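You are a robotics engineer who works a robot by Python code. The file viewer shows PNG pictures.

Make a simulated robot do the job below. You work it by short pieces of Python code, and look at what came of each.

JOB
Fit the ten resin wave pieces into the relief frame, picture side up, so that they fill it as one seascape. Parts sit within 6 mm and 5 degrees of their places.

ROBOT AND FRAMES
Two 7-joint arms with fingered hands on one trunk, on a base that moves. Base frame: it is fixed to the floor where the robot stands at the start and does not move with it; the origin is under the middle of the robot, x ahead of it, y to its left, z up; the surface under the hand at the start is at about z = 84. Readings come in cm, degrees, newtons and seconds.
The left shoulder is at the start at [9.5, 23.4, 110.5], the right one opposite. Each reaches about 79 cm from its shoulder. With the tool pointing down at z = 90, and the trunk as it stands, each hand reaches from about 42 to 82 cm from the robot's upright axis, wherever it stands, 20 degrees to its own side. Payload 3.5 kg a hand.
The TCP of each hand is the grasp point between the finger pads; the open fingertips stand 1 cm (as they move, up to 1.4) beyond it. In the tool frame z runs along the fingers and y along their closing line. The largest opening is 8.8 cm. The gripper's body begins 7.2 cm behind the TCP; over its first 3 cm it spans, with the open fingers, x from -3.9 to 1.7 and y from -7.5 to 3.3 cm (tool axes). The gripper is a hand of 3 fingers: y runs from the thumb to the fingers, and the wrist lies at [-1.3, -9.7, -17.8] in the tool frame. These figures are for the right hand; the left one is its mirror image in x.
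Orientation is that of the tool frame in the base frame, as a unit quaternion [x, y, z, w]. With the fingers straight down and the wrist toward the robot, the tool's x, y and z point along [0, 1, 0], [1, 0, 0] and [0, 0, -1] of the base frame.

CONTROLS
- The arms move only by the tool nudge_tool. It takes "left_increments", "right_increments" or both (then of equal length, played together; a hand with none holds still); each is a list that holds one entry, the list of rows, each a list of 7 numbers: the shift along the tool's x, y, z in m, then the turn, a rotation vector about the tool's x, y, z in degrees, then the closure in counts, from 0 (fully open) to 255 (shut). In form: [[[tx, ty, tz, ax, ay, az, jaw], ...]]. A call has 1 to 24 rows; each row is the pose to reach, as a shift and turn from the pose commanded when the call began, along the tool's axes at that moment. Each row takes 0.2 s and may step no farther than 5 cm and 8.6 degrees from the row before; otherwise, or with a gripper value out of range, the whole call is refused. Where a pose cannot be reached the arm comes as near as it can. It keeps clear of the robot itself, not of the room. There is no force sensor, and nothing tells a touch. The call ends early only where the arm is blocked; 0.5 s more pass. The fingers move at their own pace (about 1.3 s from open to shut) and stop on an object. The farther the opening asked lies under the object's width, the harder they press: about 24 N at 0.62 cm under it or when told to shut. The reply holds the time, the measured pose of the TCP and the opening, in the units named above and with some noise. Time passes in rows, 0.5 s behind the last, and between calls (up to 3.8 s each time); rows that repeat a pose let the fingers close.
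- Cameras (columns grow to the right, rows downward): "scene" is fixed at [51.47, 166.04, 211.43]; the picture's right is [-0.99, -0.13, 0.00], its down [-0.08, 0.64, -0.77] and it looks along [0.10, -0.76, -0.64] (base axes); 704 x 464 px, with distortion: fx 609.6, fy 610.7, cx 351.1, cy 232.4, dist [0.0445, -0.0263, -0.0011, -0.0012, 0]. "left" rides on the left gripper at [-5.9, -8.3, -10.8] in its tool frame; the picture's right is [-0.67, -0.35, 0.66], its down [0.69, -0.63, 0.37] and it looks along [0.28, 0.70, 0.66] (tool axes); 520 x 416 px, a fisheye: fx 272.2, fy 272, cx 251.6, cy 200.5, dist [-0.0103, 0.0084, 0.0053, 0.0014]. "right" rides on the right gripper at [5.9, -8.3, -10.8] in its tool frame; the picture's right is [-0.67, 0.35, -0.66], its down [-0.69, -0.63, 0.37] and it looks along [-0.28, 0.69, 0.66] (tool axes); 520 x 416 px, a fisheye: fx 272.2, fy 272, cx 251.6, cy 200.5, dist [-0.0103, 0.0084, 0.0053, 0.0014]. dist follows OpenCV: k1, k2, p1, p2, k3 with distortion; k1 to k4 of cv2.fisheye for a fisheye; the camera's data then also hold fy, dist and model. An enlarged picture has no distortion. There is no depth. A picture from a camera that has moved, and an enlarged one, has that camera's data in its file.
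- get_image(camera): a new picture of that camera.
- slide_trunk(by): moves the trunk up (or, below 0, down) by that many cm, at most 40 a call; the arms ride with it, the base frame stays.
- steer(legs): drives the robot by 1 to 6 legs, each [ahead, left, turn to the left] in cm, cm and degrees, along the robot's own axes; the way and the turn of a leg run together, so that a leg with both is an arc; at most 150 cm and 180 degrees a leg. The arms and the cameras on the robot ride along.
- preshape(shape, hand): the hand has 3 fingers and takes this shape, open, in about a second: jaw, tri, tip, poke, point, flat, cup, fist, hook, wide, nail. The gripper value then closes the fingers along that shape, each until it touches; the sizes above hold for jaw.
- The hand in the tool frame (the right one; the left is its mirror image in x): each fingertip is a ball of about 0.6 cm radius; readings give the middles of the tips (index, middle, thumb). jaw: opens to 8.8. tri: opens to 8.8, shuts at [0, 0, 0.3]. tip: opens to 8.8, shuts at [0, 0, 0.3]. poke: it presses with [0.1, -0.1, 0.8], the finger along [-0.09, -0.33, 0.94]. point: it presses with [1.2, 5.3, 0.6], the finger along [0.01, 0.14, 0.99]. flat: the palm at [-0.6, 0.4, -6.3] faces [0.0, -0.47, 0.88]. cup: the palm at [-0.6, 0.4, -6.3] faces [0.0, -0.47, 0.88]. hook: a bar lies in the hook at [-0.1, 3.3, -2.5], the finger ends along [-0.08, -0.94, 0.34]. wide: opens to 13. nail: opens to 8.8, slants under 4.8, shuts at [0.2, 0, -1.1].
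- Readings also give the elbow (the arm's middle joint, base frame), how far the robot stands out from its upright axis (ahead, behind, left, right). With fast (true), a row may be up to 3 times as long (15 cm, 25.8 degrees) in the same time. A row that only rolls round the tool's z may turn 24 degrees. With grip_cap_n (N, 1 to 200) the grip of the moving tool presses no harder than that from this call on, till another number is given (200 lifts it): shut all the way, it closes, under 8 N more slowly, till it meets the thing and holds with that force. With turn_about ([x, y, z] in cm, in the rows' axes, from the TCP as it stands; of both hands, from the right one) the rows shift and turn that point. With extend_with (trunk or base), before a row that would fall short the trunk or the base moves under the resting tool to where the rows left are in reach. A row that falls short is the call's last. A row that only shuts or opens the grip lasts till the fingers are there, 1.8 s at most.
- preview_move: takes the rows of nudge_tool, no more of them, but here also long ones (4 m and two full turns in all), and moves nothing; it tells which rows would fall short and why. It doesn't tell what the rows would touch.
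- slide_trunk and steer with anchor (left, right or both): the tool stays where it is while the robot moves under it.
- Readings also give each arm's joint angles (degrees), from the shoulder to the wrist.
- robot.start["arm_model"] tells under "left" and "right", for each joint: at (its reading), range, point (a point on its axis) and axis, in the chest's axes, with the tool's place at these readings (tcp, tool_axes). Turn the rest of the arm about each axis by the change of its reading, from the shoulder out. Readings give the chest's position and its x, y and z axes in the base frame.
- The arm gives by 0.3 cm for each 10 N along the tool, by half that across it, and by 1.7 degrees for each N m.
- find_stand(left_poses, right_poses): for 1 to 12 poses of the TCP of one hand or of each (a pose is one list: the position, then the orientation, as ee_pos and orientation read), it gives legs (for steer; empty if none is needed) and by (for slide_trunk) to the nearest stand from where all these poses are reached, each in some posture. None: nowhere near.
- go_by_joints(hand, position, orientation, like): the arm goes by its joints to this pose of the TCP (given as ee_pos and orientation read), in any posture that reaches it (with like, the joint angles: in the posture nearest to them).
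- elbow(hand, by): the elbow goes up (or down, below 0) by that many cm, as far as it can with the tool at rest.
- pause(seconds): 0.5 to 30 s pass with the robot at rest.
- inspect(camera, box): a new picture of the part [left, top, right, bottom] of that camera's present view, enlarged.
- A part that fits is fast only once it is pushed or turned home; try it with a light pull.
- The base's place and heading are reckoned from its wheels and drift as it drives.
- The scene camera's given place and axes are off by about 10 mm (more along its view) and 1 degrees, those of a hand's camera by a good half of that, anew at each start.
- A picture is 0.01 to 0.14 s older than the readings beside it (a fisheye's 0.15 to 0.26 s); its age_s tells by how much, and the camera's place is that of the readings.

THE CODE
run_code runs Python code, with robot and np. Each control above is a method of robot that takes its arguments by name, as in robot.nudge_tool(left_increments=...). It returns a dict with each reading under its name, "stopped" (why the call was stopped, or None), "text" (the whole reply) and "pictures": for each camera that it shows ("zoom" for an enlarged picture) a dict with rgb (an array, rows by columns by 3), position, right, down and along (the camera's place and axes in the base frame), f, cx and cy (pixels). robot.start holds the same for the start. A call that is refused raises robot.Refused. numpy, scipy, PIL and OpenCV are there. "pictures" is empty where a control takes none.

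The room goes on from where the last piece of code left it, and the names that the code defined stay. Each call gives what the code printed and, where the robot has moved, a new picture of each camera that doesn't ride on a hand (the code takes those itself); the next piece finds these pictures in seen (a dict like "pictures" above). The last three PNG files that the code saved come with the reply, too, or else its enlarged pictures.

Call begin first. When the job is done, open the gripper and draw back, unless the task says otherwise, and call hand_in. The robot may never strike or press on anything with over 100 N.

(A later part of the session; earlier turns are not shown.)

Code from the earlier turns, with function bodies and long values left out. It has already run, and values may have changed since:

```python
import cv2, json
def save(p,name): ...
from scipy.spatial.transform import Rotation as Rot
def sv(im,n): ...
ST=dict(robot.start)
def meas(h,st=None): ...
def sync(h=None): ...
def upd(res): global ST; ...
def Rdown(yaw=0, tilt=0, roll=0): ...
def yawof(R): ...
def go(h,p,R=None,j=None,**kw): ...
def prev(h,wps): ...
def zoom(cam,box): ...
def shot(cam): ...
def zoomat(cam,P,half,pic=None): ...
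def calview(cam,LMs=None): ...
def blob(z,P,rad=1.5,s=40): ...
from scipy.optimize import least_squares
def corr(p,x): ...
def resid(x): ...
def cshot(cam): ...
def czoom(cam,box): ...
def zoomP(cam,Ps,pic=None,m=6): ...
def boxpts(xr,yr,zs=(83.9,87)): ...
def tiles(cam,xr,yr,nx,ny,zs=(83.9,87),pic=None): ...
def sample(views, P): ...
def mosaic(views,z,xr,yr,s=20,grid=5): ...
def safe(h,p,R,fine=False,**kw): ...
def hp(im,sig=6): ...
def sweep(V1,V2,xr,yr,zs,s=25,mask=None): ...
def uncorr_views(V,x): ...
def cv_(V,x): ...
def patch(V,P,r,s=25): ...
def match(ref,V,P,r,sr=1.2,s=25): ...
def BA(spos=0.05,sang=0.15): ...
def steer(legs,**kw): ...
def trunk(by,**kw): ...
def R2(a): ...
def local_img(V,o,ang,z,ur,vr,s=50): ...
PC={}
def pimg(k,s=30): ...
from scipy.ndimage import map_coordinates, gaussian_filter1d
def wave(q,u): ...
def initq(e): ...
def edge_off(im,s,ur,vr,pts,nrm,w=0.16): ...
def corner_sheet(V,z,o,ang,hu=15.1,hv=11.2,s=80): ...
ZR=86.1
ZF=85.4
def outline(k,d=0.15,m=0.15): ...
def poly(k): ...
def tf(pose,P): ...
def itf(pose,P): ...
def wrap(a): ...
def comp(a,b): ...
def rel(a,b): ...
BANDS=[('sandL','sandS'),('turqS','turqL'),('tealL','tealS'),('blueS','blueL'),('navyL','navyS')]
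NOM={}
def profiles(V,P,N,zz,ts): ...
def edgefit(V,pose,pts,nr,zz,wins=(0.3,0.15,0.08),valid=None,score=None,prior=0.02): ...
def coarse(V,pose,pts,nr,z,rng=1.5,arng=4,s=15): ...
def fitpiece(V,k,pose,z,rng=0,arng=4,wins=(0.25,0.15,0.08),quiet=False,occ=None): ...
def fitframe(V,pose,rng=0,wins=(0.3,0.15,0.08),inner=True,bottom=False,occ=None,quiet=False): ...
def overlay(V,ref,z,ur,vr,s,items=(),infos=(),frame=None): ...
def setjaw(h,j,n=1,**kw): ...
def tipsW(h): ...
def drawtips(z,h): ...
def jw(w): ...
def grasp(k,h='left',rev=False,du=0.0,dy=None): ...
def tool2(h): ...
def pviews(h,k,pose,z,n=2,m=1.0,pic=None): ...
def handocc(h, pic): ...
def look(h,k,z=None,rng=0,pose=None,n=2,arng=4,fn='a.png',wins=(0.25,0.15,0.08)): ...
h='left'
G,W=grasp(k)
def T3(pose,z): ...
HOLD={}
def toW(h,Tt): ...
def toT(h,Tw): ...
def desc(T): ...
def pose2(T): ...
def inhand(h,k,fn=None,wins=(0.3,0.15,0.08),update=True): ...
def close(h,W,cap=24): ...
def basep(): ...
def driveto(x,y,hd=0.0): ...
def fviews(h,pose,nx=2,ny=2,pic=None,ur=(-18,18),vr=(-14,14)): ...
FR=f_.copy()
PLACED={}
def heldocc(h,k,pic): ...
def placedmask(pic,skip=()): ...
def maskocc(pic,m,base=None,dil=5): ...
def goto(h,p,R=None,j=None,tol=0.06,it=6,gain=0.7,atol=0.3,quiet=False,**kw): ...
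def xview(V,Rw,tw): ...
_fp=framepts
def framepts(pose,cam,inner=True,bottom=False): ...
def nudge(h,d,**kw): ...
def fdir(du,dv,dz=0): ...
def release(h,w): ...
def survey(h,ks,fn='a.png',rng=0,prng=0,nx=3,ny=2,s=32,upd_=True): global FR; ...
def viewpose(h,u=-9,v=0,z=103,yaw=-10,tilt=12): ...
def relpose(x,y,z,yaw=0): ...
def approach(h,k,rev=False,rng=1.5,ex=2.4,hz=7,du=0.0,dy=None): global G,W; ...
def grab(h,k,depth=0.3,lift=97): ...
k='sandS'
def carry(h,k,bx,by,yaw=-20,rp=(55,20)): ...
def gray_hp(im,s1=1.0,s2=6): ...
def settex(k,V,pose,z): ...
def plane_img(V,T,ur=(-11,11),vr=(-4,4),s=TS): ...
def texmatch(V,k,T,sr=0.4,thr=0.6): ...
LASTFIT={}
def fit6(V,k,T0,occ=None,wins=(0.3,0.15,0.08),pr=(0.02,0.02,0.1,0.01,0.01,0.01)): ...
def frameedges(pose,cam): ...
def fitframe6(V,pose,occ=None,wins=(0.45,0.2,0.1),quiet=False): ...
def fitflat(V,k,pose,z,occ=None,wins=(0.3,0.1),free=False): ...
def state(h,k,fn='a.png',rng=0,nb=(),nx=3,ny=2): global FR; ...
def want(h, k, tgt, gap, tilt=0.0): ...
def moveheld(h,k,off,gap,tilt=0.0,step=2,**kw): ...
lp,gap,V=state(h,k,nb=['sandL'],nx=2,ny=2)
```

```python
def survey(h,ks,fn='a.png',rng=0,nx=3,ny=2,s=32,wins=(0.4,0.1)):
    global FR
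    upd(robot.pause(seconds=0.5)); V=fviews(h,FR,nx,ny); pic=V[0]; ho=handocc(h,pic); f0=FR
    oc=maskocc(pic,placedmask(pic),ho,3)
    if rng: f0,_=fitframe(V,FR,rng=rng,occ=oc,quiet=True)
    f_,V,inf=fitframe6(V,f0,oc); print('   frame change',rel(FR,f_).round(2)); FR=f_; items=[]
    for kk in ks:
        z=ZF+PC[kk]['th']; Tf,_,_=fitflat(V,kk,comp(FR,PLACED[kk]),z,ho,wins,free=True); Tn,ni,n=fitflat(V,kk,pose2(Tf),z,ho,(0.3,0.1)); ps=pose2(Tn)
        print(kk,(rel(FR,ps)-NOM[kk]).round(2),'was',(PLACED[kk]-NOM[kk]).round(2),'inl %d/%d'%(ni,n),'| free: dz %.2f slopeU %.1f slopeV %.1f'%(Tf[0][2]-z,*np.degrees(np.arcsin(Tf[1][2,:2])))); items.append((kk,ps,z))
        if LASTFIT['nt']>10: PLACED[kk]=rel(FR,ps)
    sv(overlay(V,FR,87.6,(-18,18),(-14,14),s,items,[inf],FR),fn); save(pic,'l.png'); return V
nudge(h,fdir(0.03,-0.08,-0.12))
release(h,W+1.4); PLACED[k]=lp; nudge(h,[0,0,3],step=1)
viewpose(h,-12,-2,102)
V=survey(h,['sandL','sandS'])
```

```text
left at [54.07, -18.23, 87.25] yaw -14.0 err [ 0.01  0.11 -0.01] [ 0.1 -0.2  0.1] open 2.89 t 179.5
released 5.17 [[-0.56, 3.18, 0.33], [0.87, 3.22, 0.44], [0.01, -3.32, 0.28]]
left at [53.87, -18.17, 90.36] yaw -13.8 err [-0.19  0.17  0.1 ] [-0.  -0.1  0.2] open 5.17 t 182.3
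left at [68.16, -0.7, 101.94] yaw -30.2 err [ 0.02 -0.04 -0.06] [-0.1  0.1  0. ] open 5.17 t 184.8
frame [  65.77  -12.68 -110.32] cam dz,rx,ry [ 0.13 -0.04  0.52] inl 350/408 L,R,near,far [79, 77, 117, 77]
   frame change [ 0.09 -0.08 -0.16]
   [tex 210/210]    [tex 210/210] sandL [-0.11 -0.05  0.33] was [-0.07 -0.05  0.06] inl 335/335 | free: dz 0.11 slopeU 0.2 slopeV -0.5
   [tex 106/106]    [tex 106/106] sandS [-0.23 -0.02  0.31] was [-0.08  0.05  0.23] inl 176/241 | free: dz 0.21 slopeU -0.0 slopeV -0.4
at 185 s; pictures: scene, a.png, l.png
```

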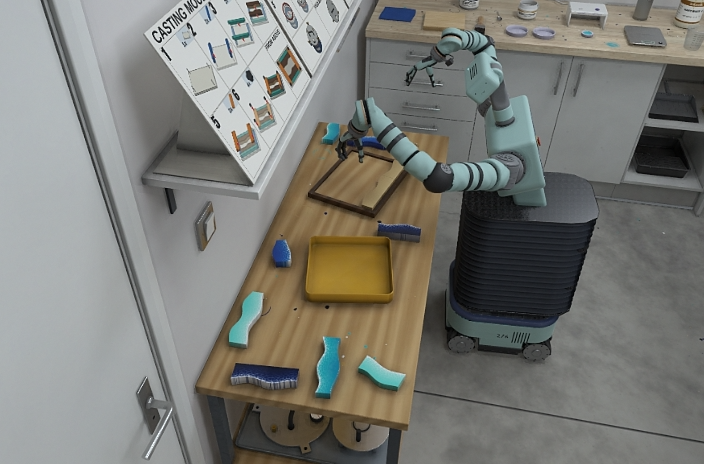

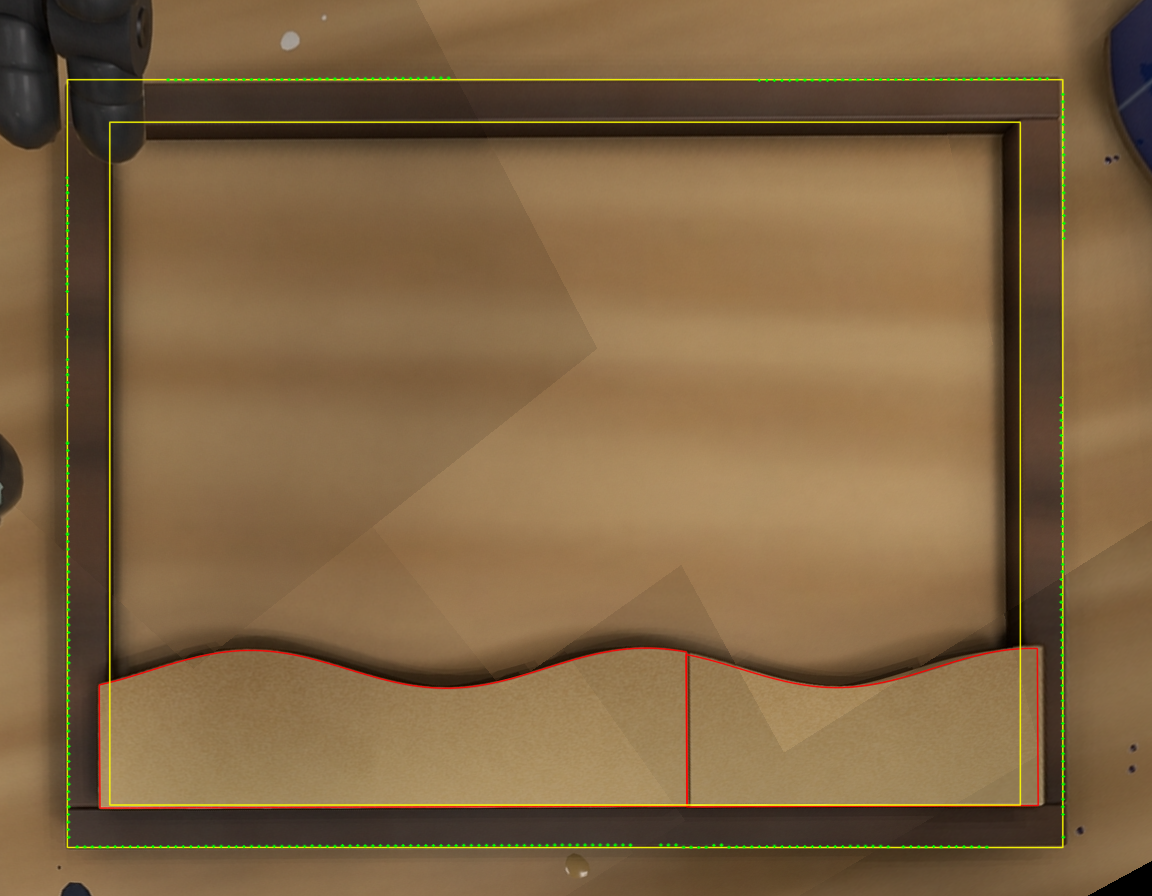

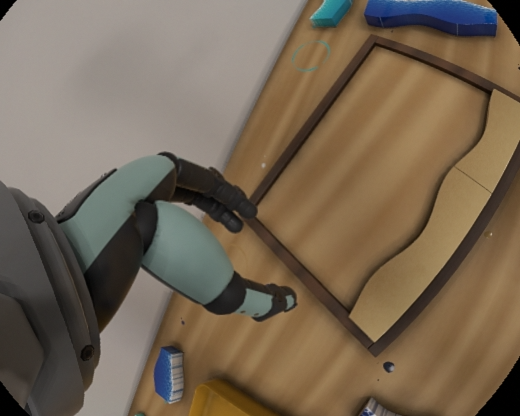

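```python
def fitframe6(V,pose,occ=None,wins=(0.45,0.2,0.12,0.08),quiet=False,floor=True):
    pose=np.array(pose,float); tot=np.zeros(3)
    for it,w in enumerate(wins):
        cam=V[0]['position']; pts,nr,wt=frameedges(pose,cam); zz=np.full(len(pts),ZR-0.03)
        if it>=2 and floor:
            p2,n2,z2=_fp(pose,cam,True,False); c=itf(pose,cam[:2]); s_=(z2<86)&(((c-p2)*n2).sum(1)>4)
            pts=np.vstack([pts,p2[s_]]); nr=np.vstack([nr,n2[s_]]); zz=np.r_[zz,z2[s_]]; wt=np.r_[wt,np.full(s_.sum(),0.6)]
        P=tf(pose,pts); N=nr@R2(pose[2]).T; ts=np.arange(-w-0.15,w+0.151,0.01)
        pr=np.mean([profiles(V,P+np.c_[-N[:,1],N[:,0]]*e,N,zz,ts) for e in(-0.08,0,0.08)],0); ok=pr.sum(-1).min(1)>0
        dd=lambda ft,s:gaussian_filter1d(gaussian_filter1d(ft,0.7,axis=0),s,axis=1,order=1)
        gc=dd(np.log((pr[...,1]+6)/(pr[...,2]+6)),4); gl=dd(pr.mean(-1),2.5)
        if it<2: g=np.maximum(gc,0)/0.01+np.clip(gl,0,3)*0.3*(gc>0.004); thr=0.6
        else: g=gl*((gc>0.002)|(zz<86)[:,None]); thr=0.8
        g[:,np.abs(ts)>w]=0
        off=ts[g.argmax(1)]; ok&=(g.max(1)>thr)&(np.abs(off)<w-0.011)
        ins=pr[np.arange(len(pr)),np.clip(g.argmax(1)-12,0,None)]; ok&=(ins[:,0]>ins[:,1]*1.03)&(ins[:,0]<150)
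        if occ is not None: ok&=~occ(np.c_[P,zz])
        E=P+N*off[:,None]; D=np.c_[E,zz]-cam
        def f(x):
            d_=D[ok]@Rot.from_rotvec(np.radians([x[4],x[5],0])).as_matrix().T; c=cam+[0,0,x[3]]
            q=c[:2]+d_[:,:2]*((zz[ok]-c[2])/d_[:,2])[:,None]
            return np.r_[((itf(x[:3],q)-pts[ok])*nr[ok]).sum(1)*wt[ok],(x[:3]-pose)*0.02,np.repeat((x[3:]+tot-[0.1,0,0])*[0.1,0.1,0.1],12)]
        r_=least_squares(f,np.r_[pose,0,0,0],loss='cauchy',f_scale=max(0.025,w/4)); x=r_.x; pose=x[:3]; tot+=x[3:]
        Rw=Rot.from_rotvec(np.radians([x[4],x[5],0])).as_matrix(); V=xview(V,Rw,cam+[0,0,x[3]]-Rw@cam)
    inl=ok.copy(); inl[ok]=np.abs(r_.fun[:-39])<0.05
    sides=[int((inl&(sg*pts[:,ax]>(14.9 if ax==0 else 11.2))&(nr[:,ax]!=0)).sum()) for ax in(0,1) for sg in(-1,1)]
    if not quiet: print('frame',pose.round(2),'cam dz,rx,ry',tot.round(2),'inl %d/%d'%(inl.sum(),ok.sum()),'L,R,near,far',sides)
    return pose,V,dict(ok=inl,P=E,zz=zz)
V=survey(h,['sandL','sandS'])
```

```text
frame [  65.98  -12.6  -110.13] cam dz,rx,ry [ 0.04 -0.01  0.14] inl 633/665 L,R,near,far [152, 149, 127, 205]
   frame change [-0.14  0.18  0.19]
   [tex 210/210]    [tex 210/210] sandL [-0.07 -0.04  0.13] was [-0.11 -0.05  0.33] inl 333/335 | free: dz 0.02 slopeU 0.0 slopeV -0.3
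   [tex 106/106]    [tex 106/106] sandS [-0.15 -0.07  0.1 ] was [-0.23 -0.02  0.31] inl 176/240 | free: dz 0.06 slopeU -0.1 slopeV -0.1
at 186 s; pictures: scene, a.png, l.png
```

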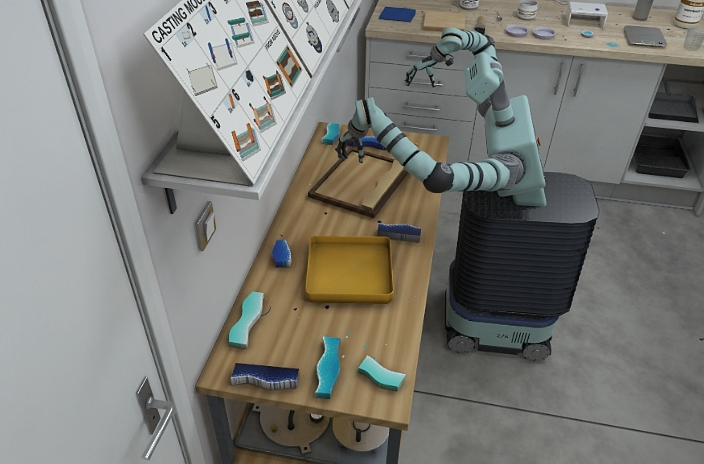

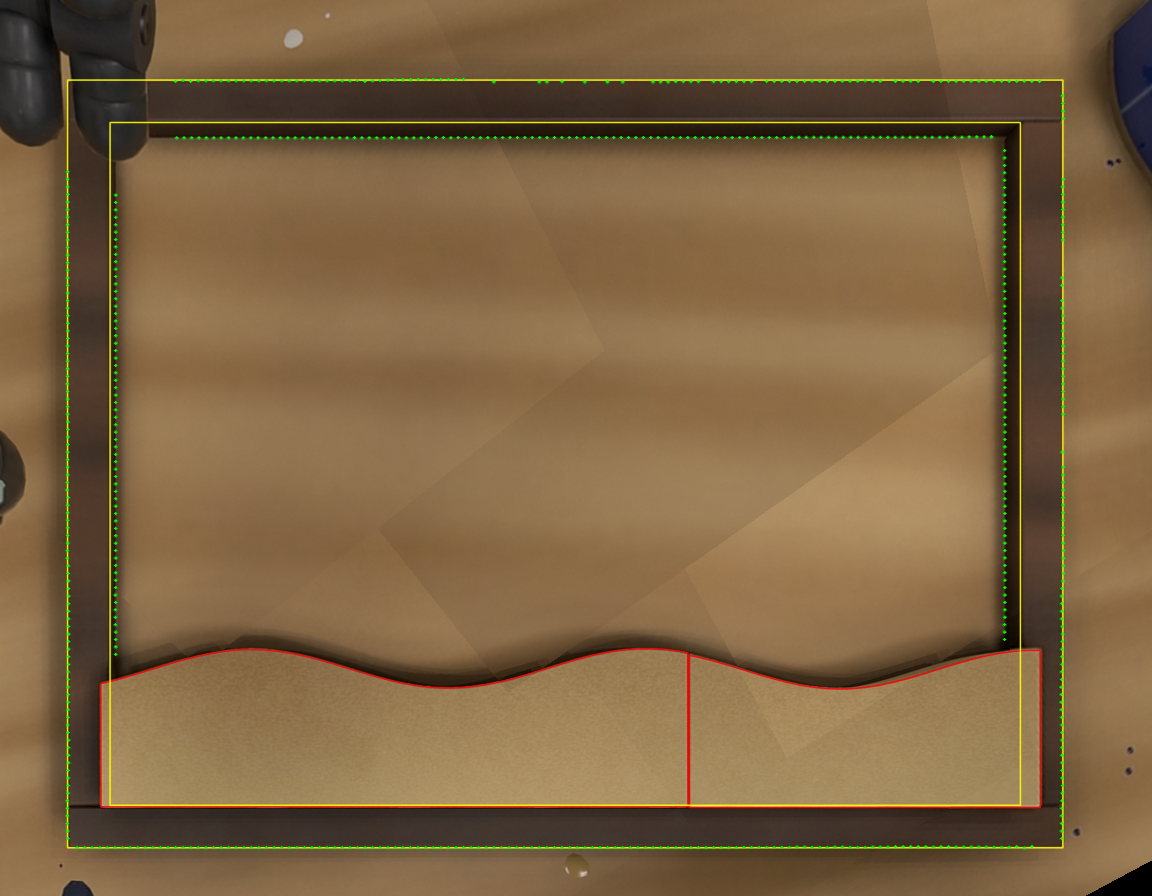

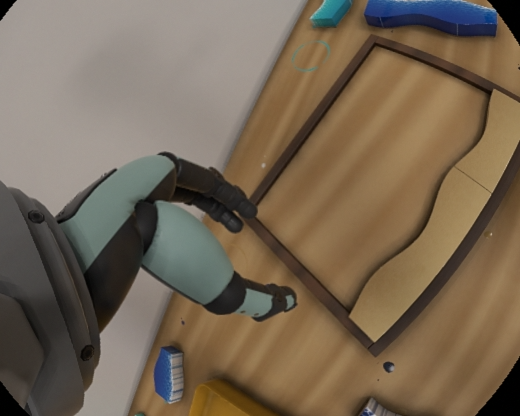

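```python
safe(h,*relpose(55,20,99,-10)); driveto(3,44)
k='turqS'; approach(h,k,rng=2.0)
```

```text
left at [59.82, -7.91, 99.06] yaw -10.5 err [ 0.18 -0.08  0.06] [0. 0. 0.] open 5.17 t 187.9
steer None [2.96, 43.28, -0.6] t 192.1
grasp [ 0.16  0.46 79.59] W 4.17 world [53.3 71.4 56.2]
left at [53.39, 71.47, 92.95] yaw 56.0 err [ 0.04  0.07 -0.1 ] [ 0.3 -0.2 -0.2] open 6.44 t 194.7
turqS [ 52.96  70.   -23.92] inl 204/204/239 sd [0.01 0.01 0.16]
   change [ 0.35 -0.97 -0.55]
at 195 s; pictures: scene, a.png, l.png
```

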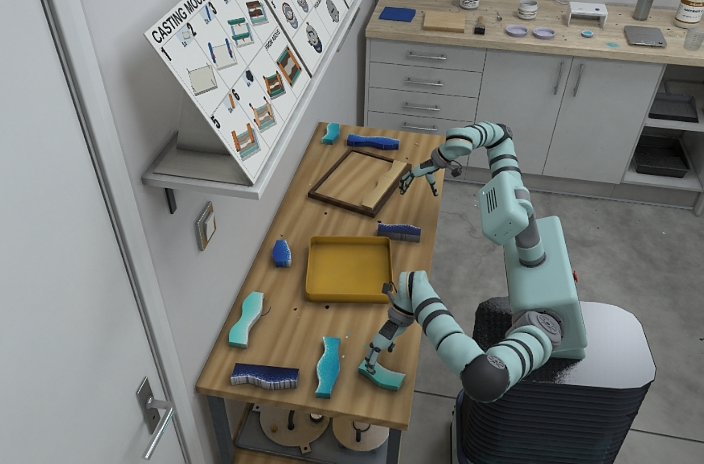

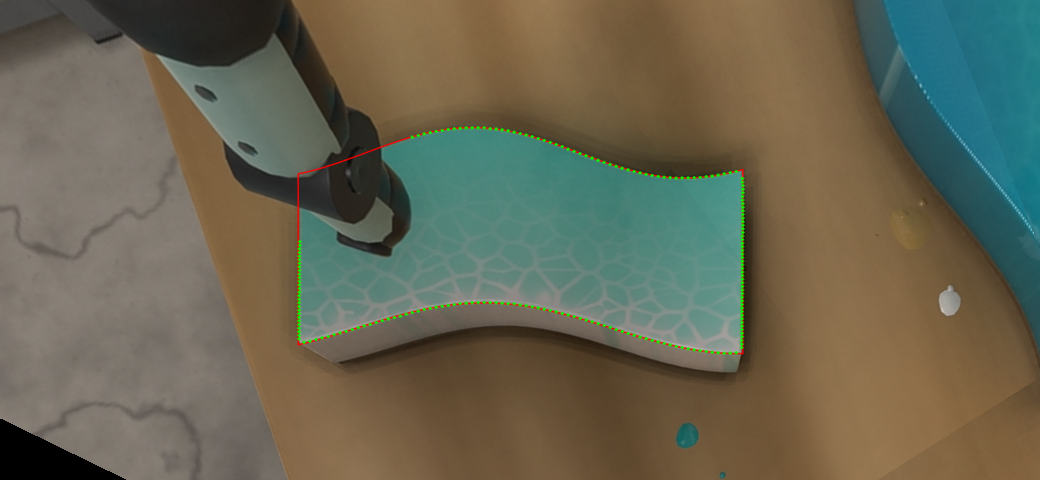

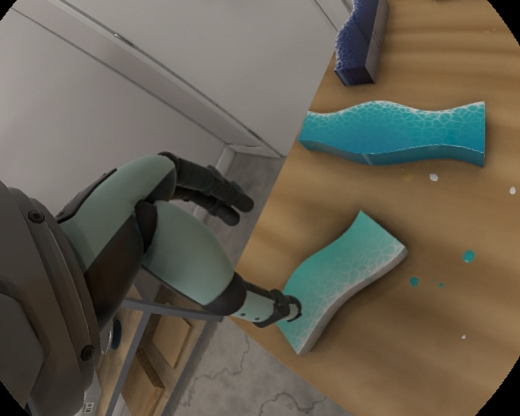

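```python
ok=grab(h,k,depth=0.25); print(ok)
if ok:
    carry(h,k,5,-24)
    p,R=want(h,k,NOM[k]+[0.5,1.0,0],6.0); safe(h,p,R,step=2.5)
    lp,gap,V=state(h,k,rng=2.0,nb=['sandL'])
```

```text
left at [53.36, 70.31, 87.66] yaw 55.6 err [ 0.07 -0.06  0.01] [-0.2  0.1 -0.1] [0.24, 0.12] open 6.44 t 197.0
turqS [ 52.92  70.06 -23.92] inl 152/153/239 sd [0.01 0.01 0.18]
   change [-0.06  0.04 -0.  ]
left at [53.26, 70.36, 85.82] yaw 55.7 err [ 0.01 -0.06  0.02] [-0.  -0.1 -0. ] [0.18, 0.12, 0.14, 0.07] open 6.44 t 200.5
closed 3.2 W 4.17 [[-0.46, 2.36, 0.3], [1.0, 2.35, 0.27], [0.05, -2.47, 0.32]] [53.25, 70.36, 85.82]
turqS [ 52.82  69.75 -22.16] inl 119/119/239 sd [0.01 0.01 0.18]
   change [ 0.04 -0.32  1.76]
   [tex 48/48] inhand turqS xy [52.88 69.83] z 85.95 ang -22.31  slopeU 0.1 slopeV 0.1 inl 158/158 slip [ 0.02  0.1  -0.1 ] [ 0.1 -0.1 -0.1]
left at [53.08, 70.51, 87.44] yaw 55.7 err [-0.18  0.15  0.02] [0. 0. 0.] open 3.19 t 204.3
   [tex 50/50] inhand turqS xy [52.92 69.93] z 87.51 ang -22.14  slopeU -0.2 slopeV 0.4 inl 144/157 slip [ 0.23  0.12 -0.15] [0.4 0.2 0. ]
grip depth [0.4  0.53 0.41] open 3.15
left at [53.41, 70.34, 96.96] yaw 55.7 err [ 0.15 -0.02 -0.04] [-0.1 -0.1 -0. ] open 3.14 t 206.2
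True
left at [58.11, 62.86, 96.91] yaw -20.4 err [-0.06  0.18 -0.09] [0.3 0.2 0.2] open 3.13 t 209.3
steer None [5.12, -23.44, -1.2] t 213.4
   [tex 54/54] inhand turqS xy [59.74 -3.87] z 97.01 ang -100.19  slopeU 0.9 slopeV -0.8 inl 125/157 slip [-0.11 -0.09 -0.05] [-0.9 -1.4 -1. ]
left at [66.59, -3.15, 93.58] yaw -31.1 err [0.21 0.22 0.05] [ 0.  -0.   0.2] open 3.16 t 215.1
frame [  65.59  -13.17 -110.93] cam dz,rx,ry [0.16 0.14 0.06] inl 573/580 L,R,near,far [50, 145, 175, 203]
   frame change [ 0.67 -0.17 -0.8 ]
   [tex 55/55] inhand turqS xy [65.92 -2.94] z 93.72 ang -109.95  slopeU -0.0 slopeV 0.1 inl 149/159 slip [ 0.07 -0.01  0.14] [ 0.   0.1 -0.1]
   [tex 193/194] nb sandL [-0.03 -0.05  0.2 ] was [-0.07 -0.04  0.13] inl 321/333
== turqS bottom off nominal [-0.33  1.16  0.99] gap 6.16..6.18 u -15.25..-4.06 v -6.08..-0.54 tips z [92.67 92.56 92.6 ] depth [0.46 0.57 0.52]
at 216 s; pictures: scene, b.png, a.png, l.png
```

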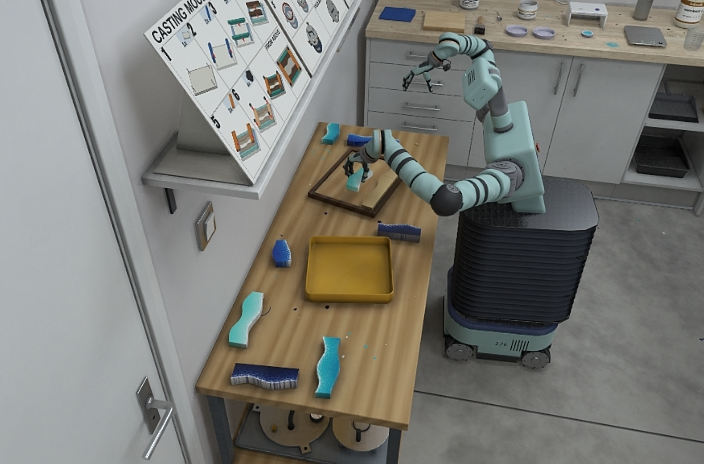

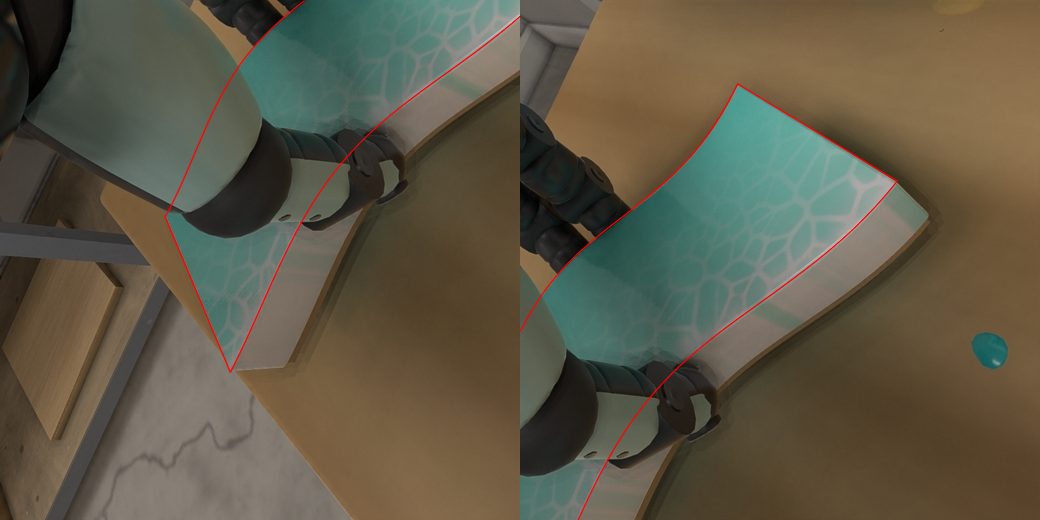

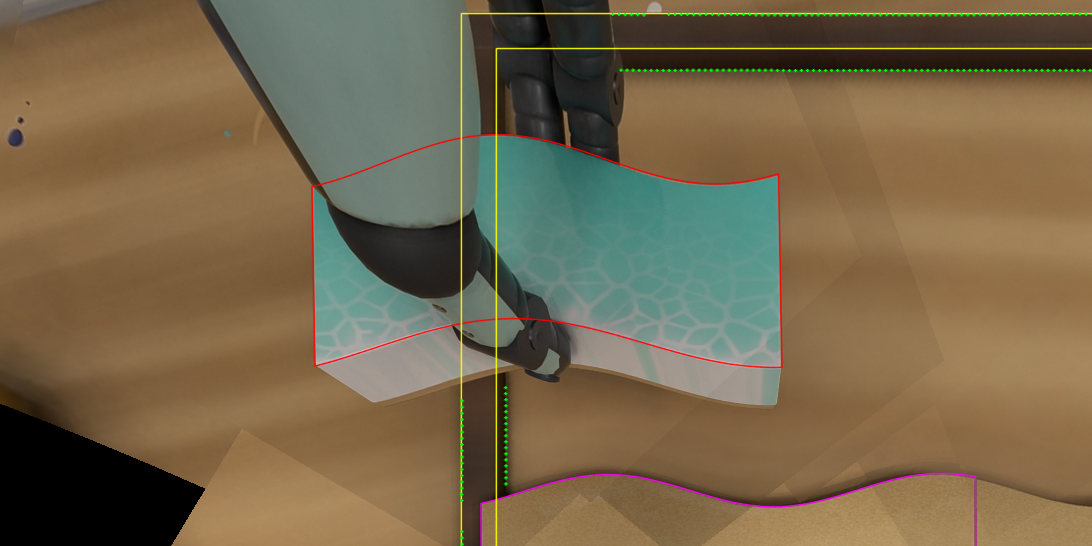

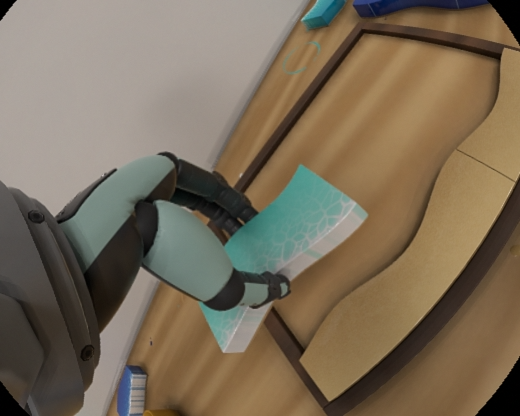

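```python
moveheld(h,k,[0.45,0.5,0],2.0,tilt=10,it=1)
moveheld(h,k,[0.4,0.4,0],0.4,tilt=10,it=1,step=0.6)
lp,gap,V=state(h,k,nb=['sandL'])
```

```text
left at [66.08, -3.84, 89.71] yaw -32.4 err [ 0.06 -0.07 -0.01] [ 0.4 -0.2 -0.3] [0.23] open 3.15 t 216.9
left at [65.93, -3.68, 88.24] yaw -32.1 err [-0.01  0.01  0.12] [-0.1  0.4  0.1] [0.3] open 3.15 t 218.3
frame [  65.69  -13.25 -110.82] cam dz,rx,ry [-0.06  0.11  0.04] inl 461/473 L,R,near,far [27, 118, 125, 191]
   frame change [0.04 0.12 0.11]
   [tex 52/52] inhand turqS xy [65.38 -3.6 ] z 88.45 ang -109.37  slopeU 0.2 slopeV -10.1 inl 150/159 slip [ 0.08  0.14 -0.07] [ 0.2 -0.2  1.5]
   [tex 210/210] nb sandL [-0.03 -0.05  0.22] was [-0.07 -0.04  0.13] inl 312/326
== turqS bottom off nominal [0.45 0.4  1.45] gap 0.43..1.45 u -14.48..-3.26 v -6.81..-1.35 tips z [86.96 86.79 87.82] depth [0.41 0.52 0.36]
at 219 s; pictures: scene, a.png, l.png
```

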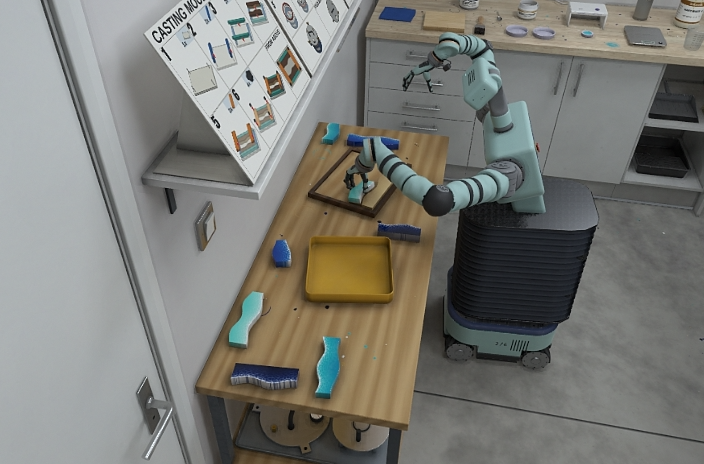

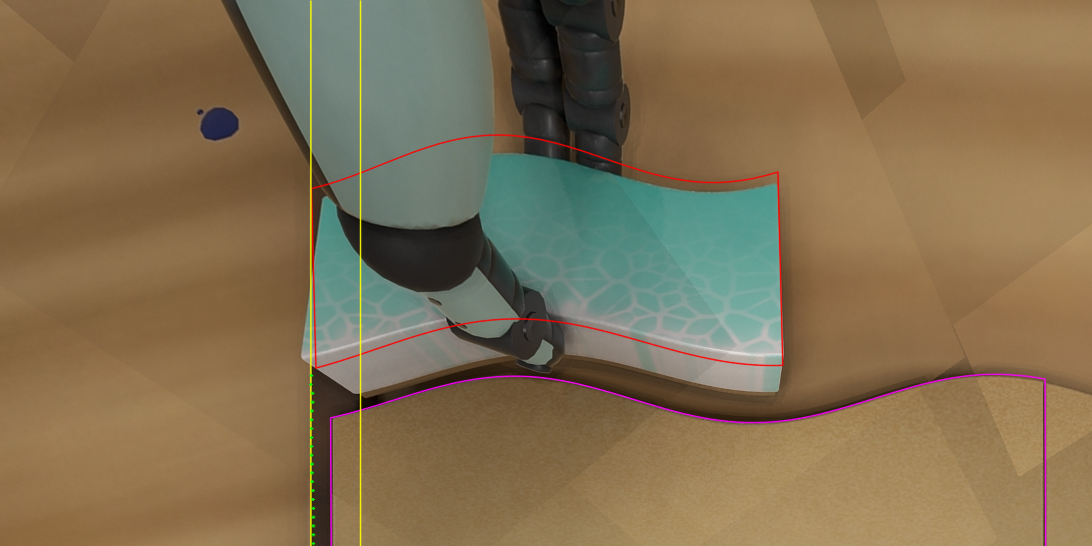

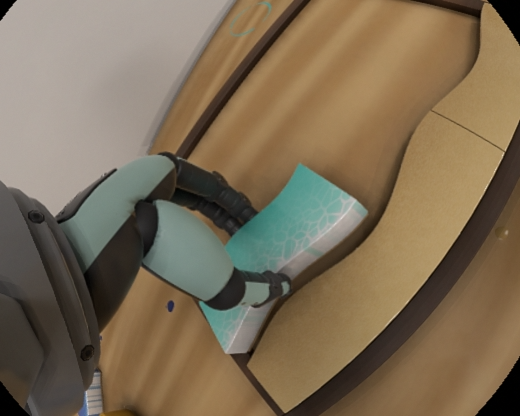

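```python
def overlay3(V,ref,z,ur,vr,s,k,T,items,infos,frame):
    im=overlay(V,ref,z,ur,vr,s,items,infos,frame); cam=V[0]['position']; P=poly(k)
    for dz,col in((0,(255,0,0)),(-PC[k]['th'],(255,140,0))):
        Q=np.c_[P,np.full(len(P),dz)]@T[1].T+T[0]; Q=cam[:2]+(Q[:,:2]-cam[:2])*((cam[2]-z)/(cam[2]-Q[:,2]))[:,None]; q=itf(ref,Q)
        if dz: q=q[:80]
        cv2.polylines(im,[np.round(np.c_[(q[:,0]-ur[0])*s,(vr[1]-q[:,1])*s]*16).astype(np.int32)],dz==0,col,1,cv2.LINE_AA,4)
    return im
_state=state
def clearance(k,T):
    # smallest plan gaps of the held piece's bottom edge to the placed pieces
    P=poly(k); L=PC[k]['L']; B=itf(FR,(np.c_[P,np.full(len(P),-PC[k]['th'])]@T[1].T+T[0])[:,:2]); out={}
    bi=[i for i,b in enumerate(BANDS) if k in b][0]
    for kk,lp in PLACED.items():
        bj=[i for i,b in enumerate(BANDS) if kk in b][0]; q=itf(lp,B)
        if bj==bi-1:
            q=q[:80]; s_=np.abs(q[:,0])<PC[kk]['L']
            if s_.any(): g=q[s_,1]-wave(PC[kk]['q'][1],q[s_,0]); out[kk]=(round(g.min(),2),round(g.max(),2))
        elif bj==bi and kk!=k: out[kk+' end']=round(np.abs(q[:,0]).min()-PC[kk]['L'],2)
    return out
def state(h,k,fn='a.png',nb=(),**kw):
    lp,gap,V=_state(h,k,fn=None,nb=nb,**kw); T=toW(h,HOLD[h]); print('   clear',{a:np.array(b).tolist() for a,b in clearance(k,T).items()})
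    if fn:
        items=[(kk,comp(FR,PLACED[kk]),ZF+PC[kk]['th'],(255,0,255)) for kk in PLACED]
        sv(overlay3(V,FR,T[0][2],(lp[0]-13,lp[0]+13),(lp[1]-7,lp[1]+6),42,k,T,items,[],FR),fn); save(V[0],'l.png')
    return lp,gap,V
moveheld(h,k,[-0.1,0.0,0],0.2,tilt=10,it=2,step=0.25)
lp,gap,V=state(h,k,nb=['sandL'])
```

```text
left at [65.68, -3.12, 88.03] yaw -33.8 err [-0.06 -0.06  0.02] [-0.1 -0.2 -0.3] [0.17, 0.11] open 3.15 t 220.9
frame [  65.66  -13.27 -110.81] cam dz,rx,ry [-0.07  0.13  0.01] inl 409/422 L,R,near,far [25, 64, 127, 193]
   frame change [ 0.03 -0.02  0.02]
   [tex 55/55] inhand turqS xy [65.17 -2.96] z 88.25 ang -112.61  slopeU 0.6 slopeV -9.8 inl 154/157 slip [-0.07  0.01  0.03] [-0.  -0.3 -1.6]
   [tex 207/207] nb sandL [-0.05 -0.06  0.21] was [-0.07 -0.04  0.13] inl 213/263
== turqS bottom off nominal [-0.11  0.02 -1.81] gap 0.24..1.27 u -15.09..-3.84 v -7.44..-1.66 tips z [86.75 86.57 87.59] depth [0.44 0.54 0.39]
   clear {'sandL': [0.02, 0.48]}
at 221 s; pictures: scene, a.png, l.png
```

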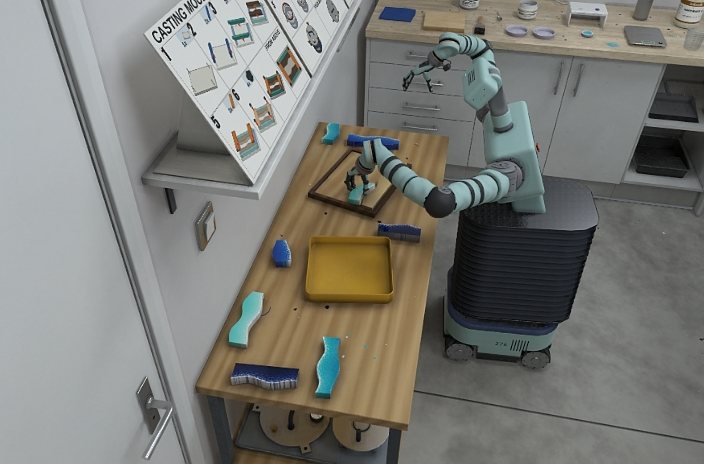

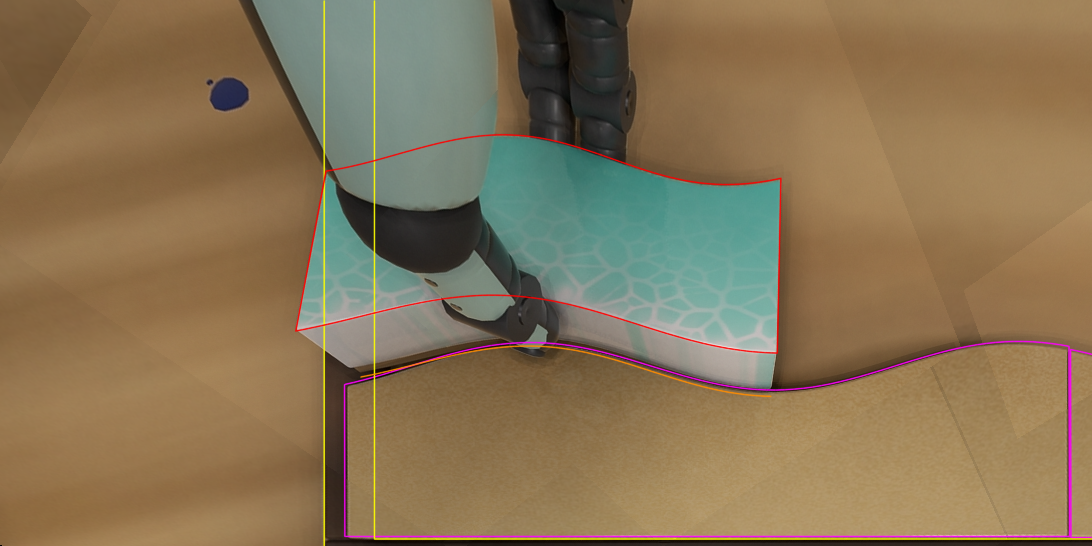

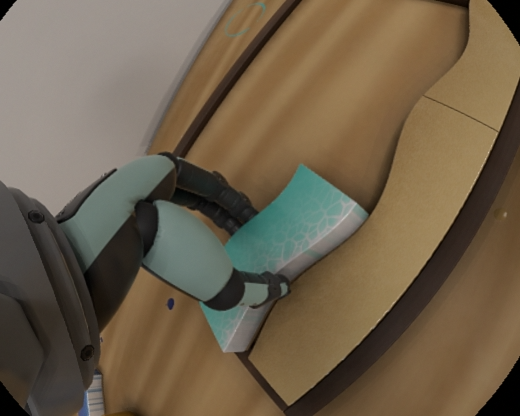

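```python
moveheld(h,k,[-0.02,-0.12,-0.2],0.12,tilt=10,it=1,step=0.25)
lp,gap,V=state(h,k,nb=['sandL'])
```

```text
left at [65.53, -3.08, 87.89] yaw -32.1 err [ 0.    0.07 -0.02] [0.1 0.4 0. ] [0.08] open 3.15 t 222.2
frame [  65.72  -13.25 -110.78] cam dz,rx,ry [0.03 0.02 0.02] inl 425/426 L,R,near,far [24, 81, 123, 197]
   frame change [-0.04  0.04  0.03]
   [tex 45/45] inhand turqS xy [65.03 -2.89] z 88.14 ang -110.38  slopeU 1.2 slopeV -10.5 inl 146/156 slip [-0.04 -0.01  0.  ] [-0.1 -1.2  0.4]
   [tex 193/193] nb sandL [-0.05 -0.06  0.2 ] was [-0.07 -0.04  0.13] inl 220/261
== turqS bottom off nominal [-0.05 -0.21  0.4 ] gap 0.08..1.26 u -14.95..-3.82 v -7.45..-1.94 tips z [86.6  86.54 87.41] depth [0.45 0.43 0.48]
   clear {'sandL': [-0.0, 0.02]}
at 223 s; pictures: scene, a.png, l.png
```

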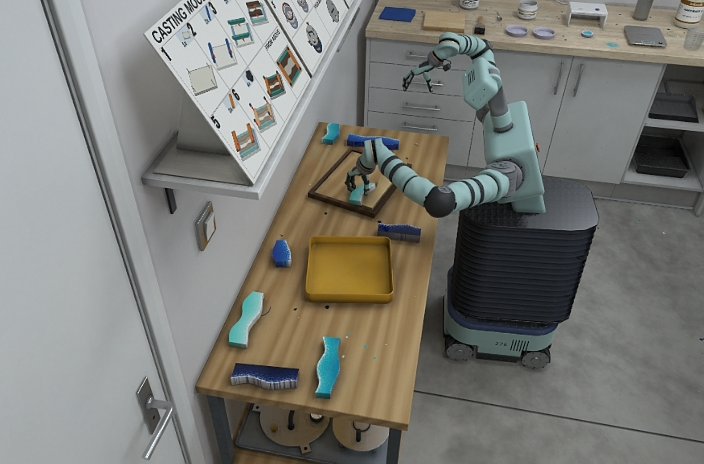

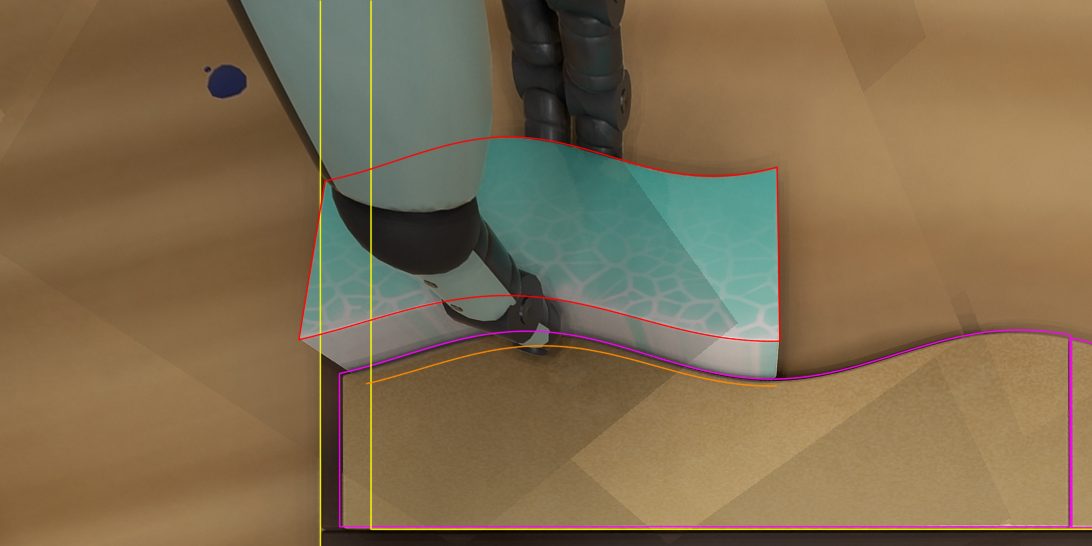

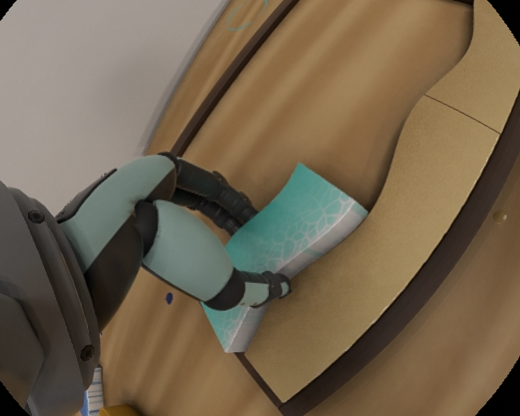

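```python
nudge(h,fdir(0.0,0.06,0.0))
release(h,W+1.9); PLACED[k]=lp; nudge(h,[0,0,3],step=1)
viewpose(h,-12,-2,102)
V=survey(h,['sandL','sandS','turqS'])
```

```text
left at [65.58, -3.09, 87.85] yaw -31.9 err [-0.01  0.06 -0.05] [0.  0.1 0.2] open 3.15 t 223.2
released 6.23 [[-0.5, 3.59, 0.39], [0.84, 3.59, 0.41], [0.0, -3.71, 0.3]]
left at [65.48, -3.05, 90.77] yaw -31.9 err [-0.11  0.1  -0.13] [-0.1  0.2  0.2] open 6.23 t 226.2
left at [68.1, -1.48, 102.02] yaw -30.7 err [-0.   -0.16  0.02] [-0.1  0.1  0.1] open 6.23 t 227.5
frame [  65.58  -13.3  -110.79] cam dz,rx,ry [ 0.21 -0.01  0.13] inl 624/658 L,R,near,far [140, 149, 128, 207]
   frame change [ 0.1  -0.11 -0.01]
   [tex 210/210]    [tex 210/210] sandL [-0.08 -0.04  0.12] was [-0.07 -0.04  0.13] inl 301/317 | free: dz 0.01 slopeU 0.1 slopeV -0.4
   [tex 103/103]    [tex 103/103] sandS [-0.16 -0.07  0.07] was [-0.15 -0.07  0.1 ] inl 177/241 | free: dz 0.06 slopeU -0.1 slopeV -0.0
   [tex 105/105]    [tex 105/105] turqS [-0.05  0.02  1.61] was [-0.05 -0.21  0.4 ] inl 239/239 | free: dz 0.02 slopeU -0.0 slopeV -0.7
at 228 s; pictures: scene, a.png, l.png
```

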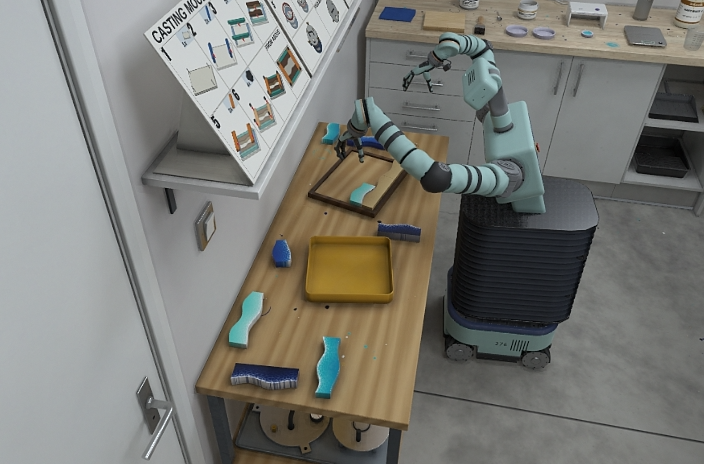

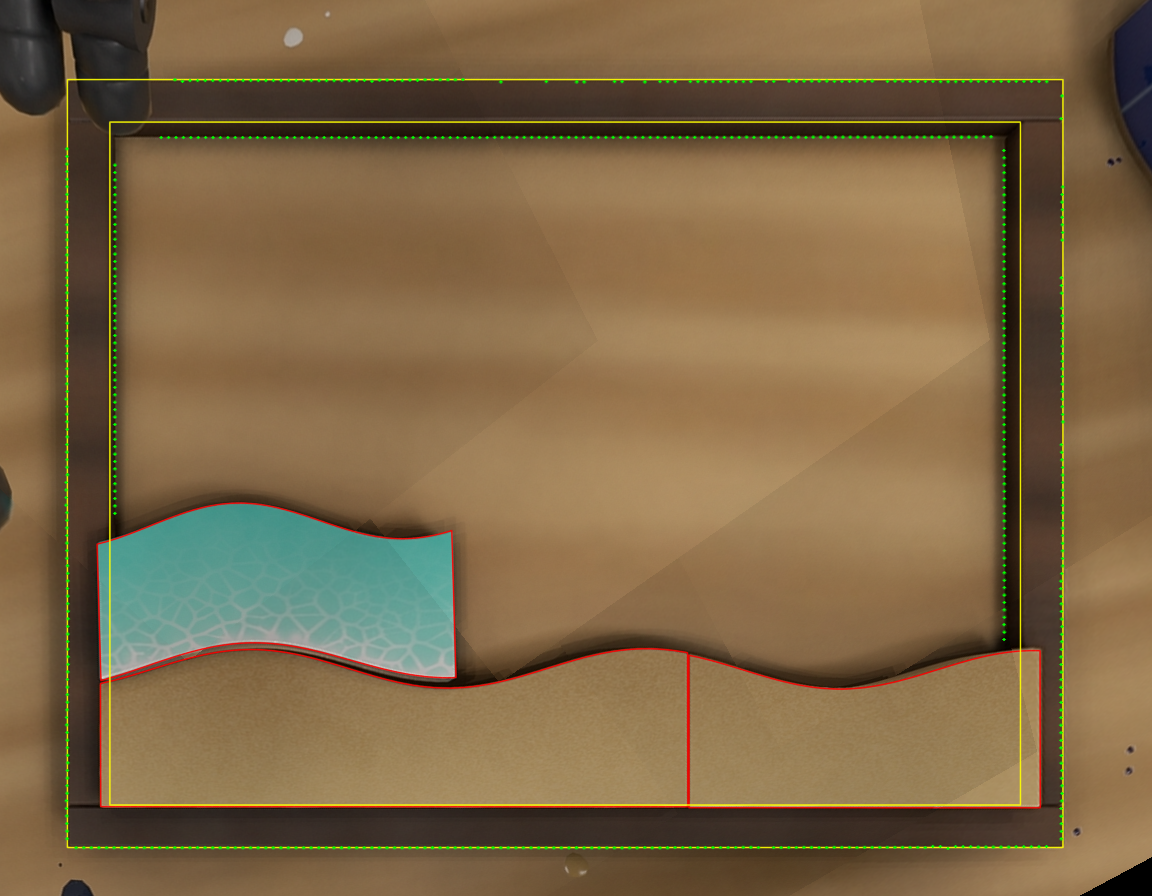

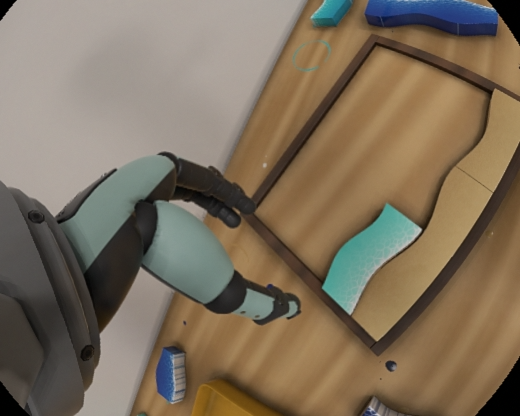

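```python
def flush_v(k,lp):
    # v shift that brings piece k (angle 0) into contact with the band below
    bi=[i for i,b in enumerate(BANDS) if k in b][0]; u=np.linspace(-PC[k]['L'],PC[k]['L'],80); B=np.c_[u+lp[0],wave(PC[k]['q'][0],u)+lp[1]]; gs=[]
    if bi==0: return -11.25-B[:,1].min()
    for kk in BANDS[bi-1]:
        q=itf(PLACED[kk],B); s_=np.abs(q[:,0])<PC[kk]['L']
        if s_.any(): gs+=list(q[s_,1]-wave(PC[kk]['q'][1],q[s_,0]))
    return -np.percentile(gs,10)
def pushv(h,k,us,over=0.12,tilt=15,zc=1.35):
    lp=PLACED[k]; tg=np.array([lp[0],lp[1]+flush_v(k,lp),0]); setjaw(h,0); setjaw(h,0,2)
    for u in us:
        q=PC[k]['q'][1]; sl=np.degrees(np.arctan((wave(q,u+0.7)-wave(q,u-0.7))/1.4)); n=R2(sl)@np.array([0,1.])
        R=Rdown(FR[2]+90+sl,tilt); tip=np.array(ST[h+'_fingertips'])[:2].mean(0); e=np.array([u,wave(q,u)])
        now=tf(lp,e+n*0.6); end=tf(tg,e+n*0.6)-[0,over]; start=np.array([end[0],max(now[1],end[1])+0.7])
        P=lambda a,z:np.r_[tf(FR,a),z]-R@tip
        sync(h); tx=prev(h,[(P(start,ZF+5),R),(P(start,ZF+zc),R),(P(end,ZF+zc),R)])
        if 'every row' not in tx: print(tx.split('\n')[0]); return
        goto(h,P(start,ZF+4.5),R,it=1,quiet=True); goto(h,P(start,ZF+zc),R,it=2,step=1.0,quiet=True)
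        d=P(end,ZF+zc)-meas(h)[0]; nudge(h,d,step=0.25,quiet=True)
        tw=itf(FR,tipsW(h)[:2,:2].mean(0)); print('push',k,u,'tip vs aim',(tw-end).round(2),'tips bottom',(tipsW(h)[:,2]-0.6).round(2))
        nudge(h,fdir(0,0.7,0.2),step=0.5,quiet=True); nudge(h,[0,0,3.5],step=2,quiet=True)
pushv(h,'turqS',[2.0])
viewpose(h,-12,-2,102)
V=survey(h,['sandL','sandS','turqS'])
```

```text
push turqS 2.0 tip vs aim [ 0.   -0.01] tips bottom [86.23 86.2  88.98]
left at [68.01, -0.97, 102.3] yaw -30.9 err [0.04 0.4  0.3 ] [ 0.2  0.2 -0.2] open 8.2 t 240.8
frame [  65.58  -13.35 -110.75] cam dz,rx,ry [ 0.14 -0.01  0.16] inl 637/671 L,R,near,far [149, 152, 129, 207]
   frame change [0.05 0.03 0.04]
   [tex 210/210]    [tex 210/210] sandL [-0.08 -0.04  0.1 ] was [-0.08 -0.04  0.12] inl 263/335 | free: dz 0.01 slopeU 0.1 slopeV -0.3
   [tex 106/106]    [tex 105/105] sandS [-0.16 -0.07  0.07] was [-0.16 -0.07  0.07] inl 175/241 | free: dz 0.07 slopeU -0.1 slopeV -0.1
   [tex 109/109]    [tex 109/109] turqS [-0.09 -0.15  0.44] was [-0.05  0.02  1.61] inl 233/239 | free: dz 0.03 slopeU 0.3 slopeV 0.0
at 241 s; pictures: scene, a.png, l.png
```

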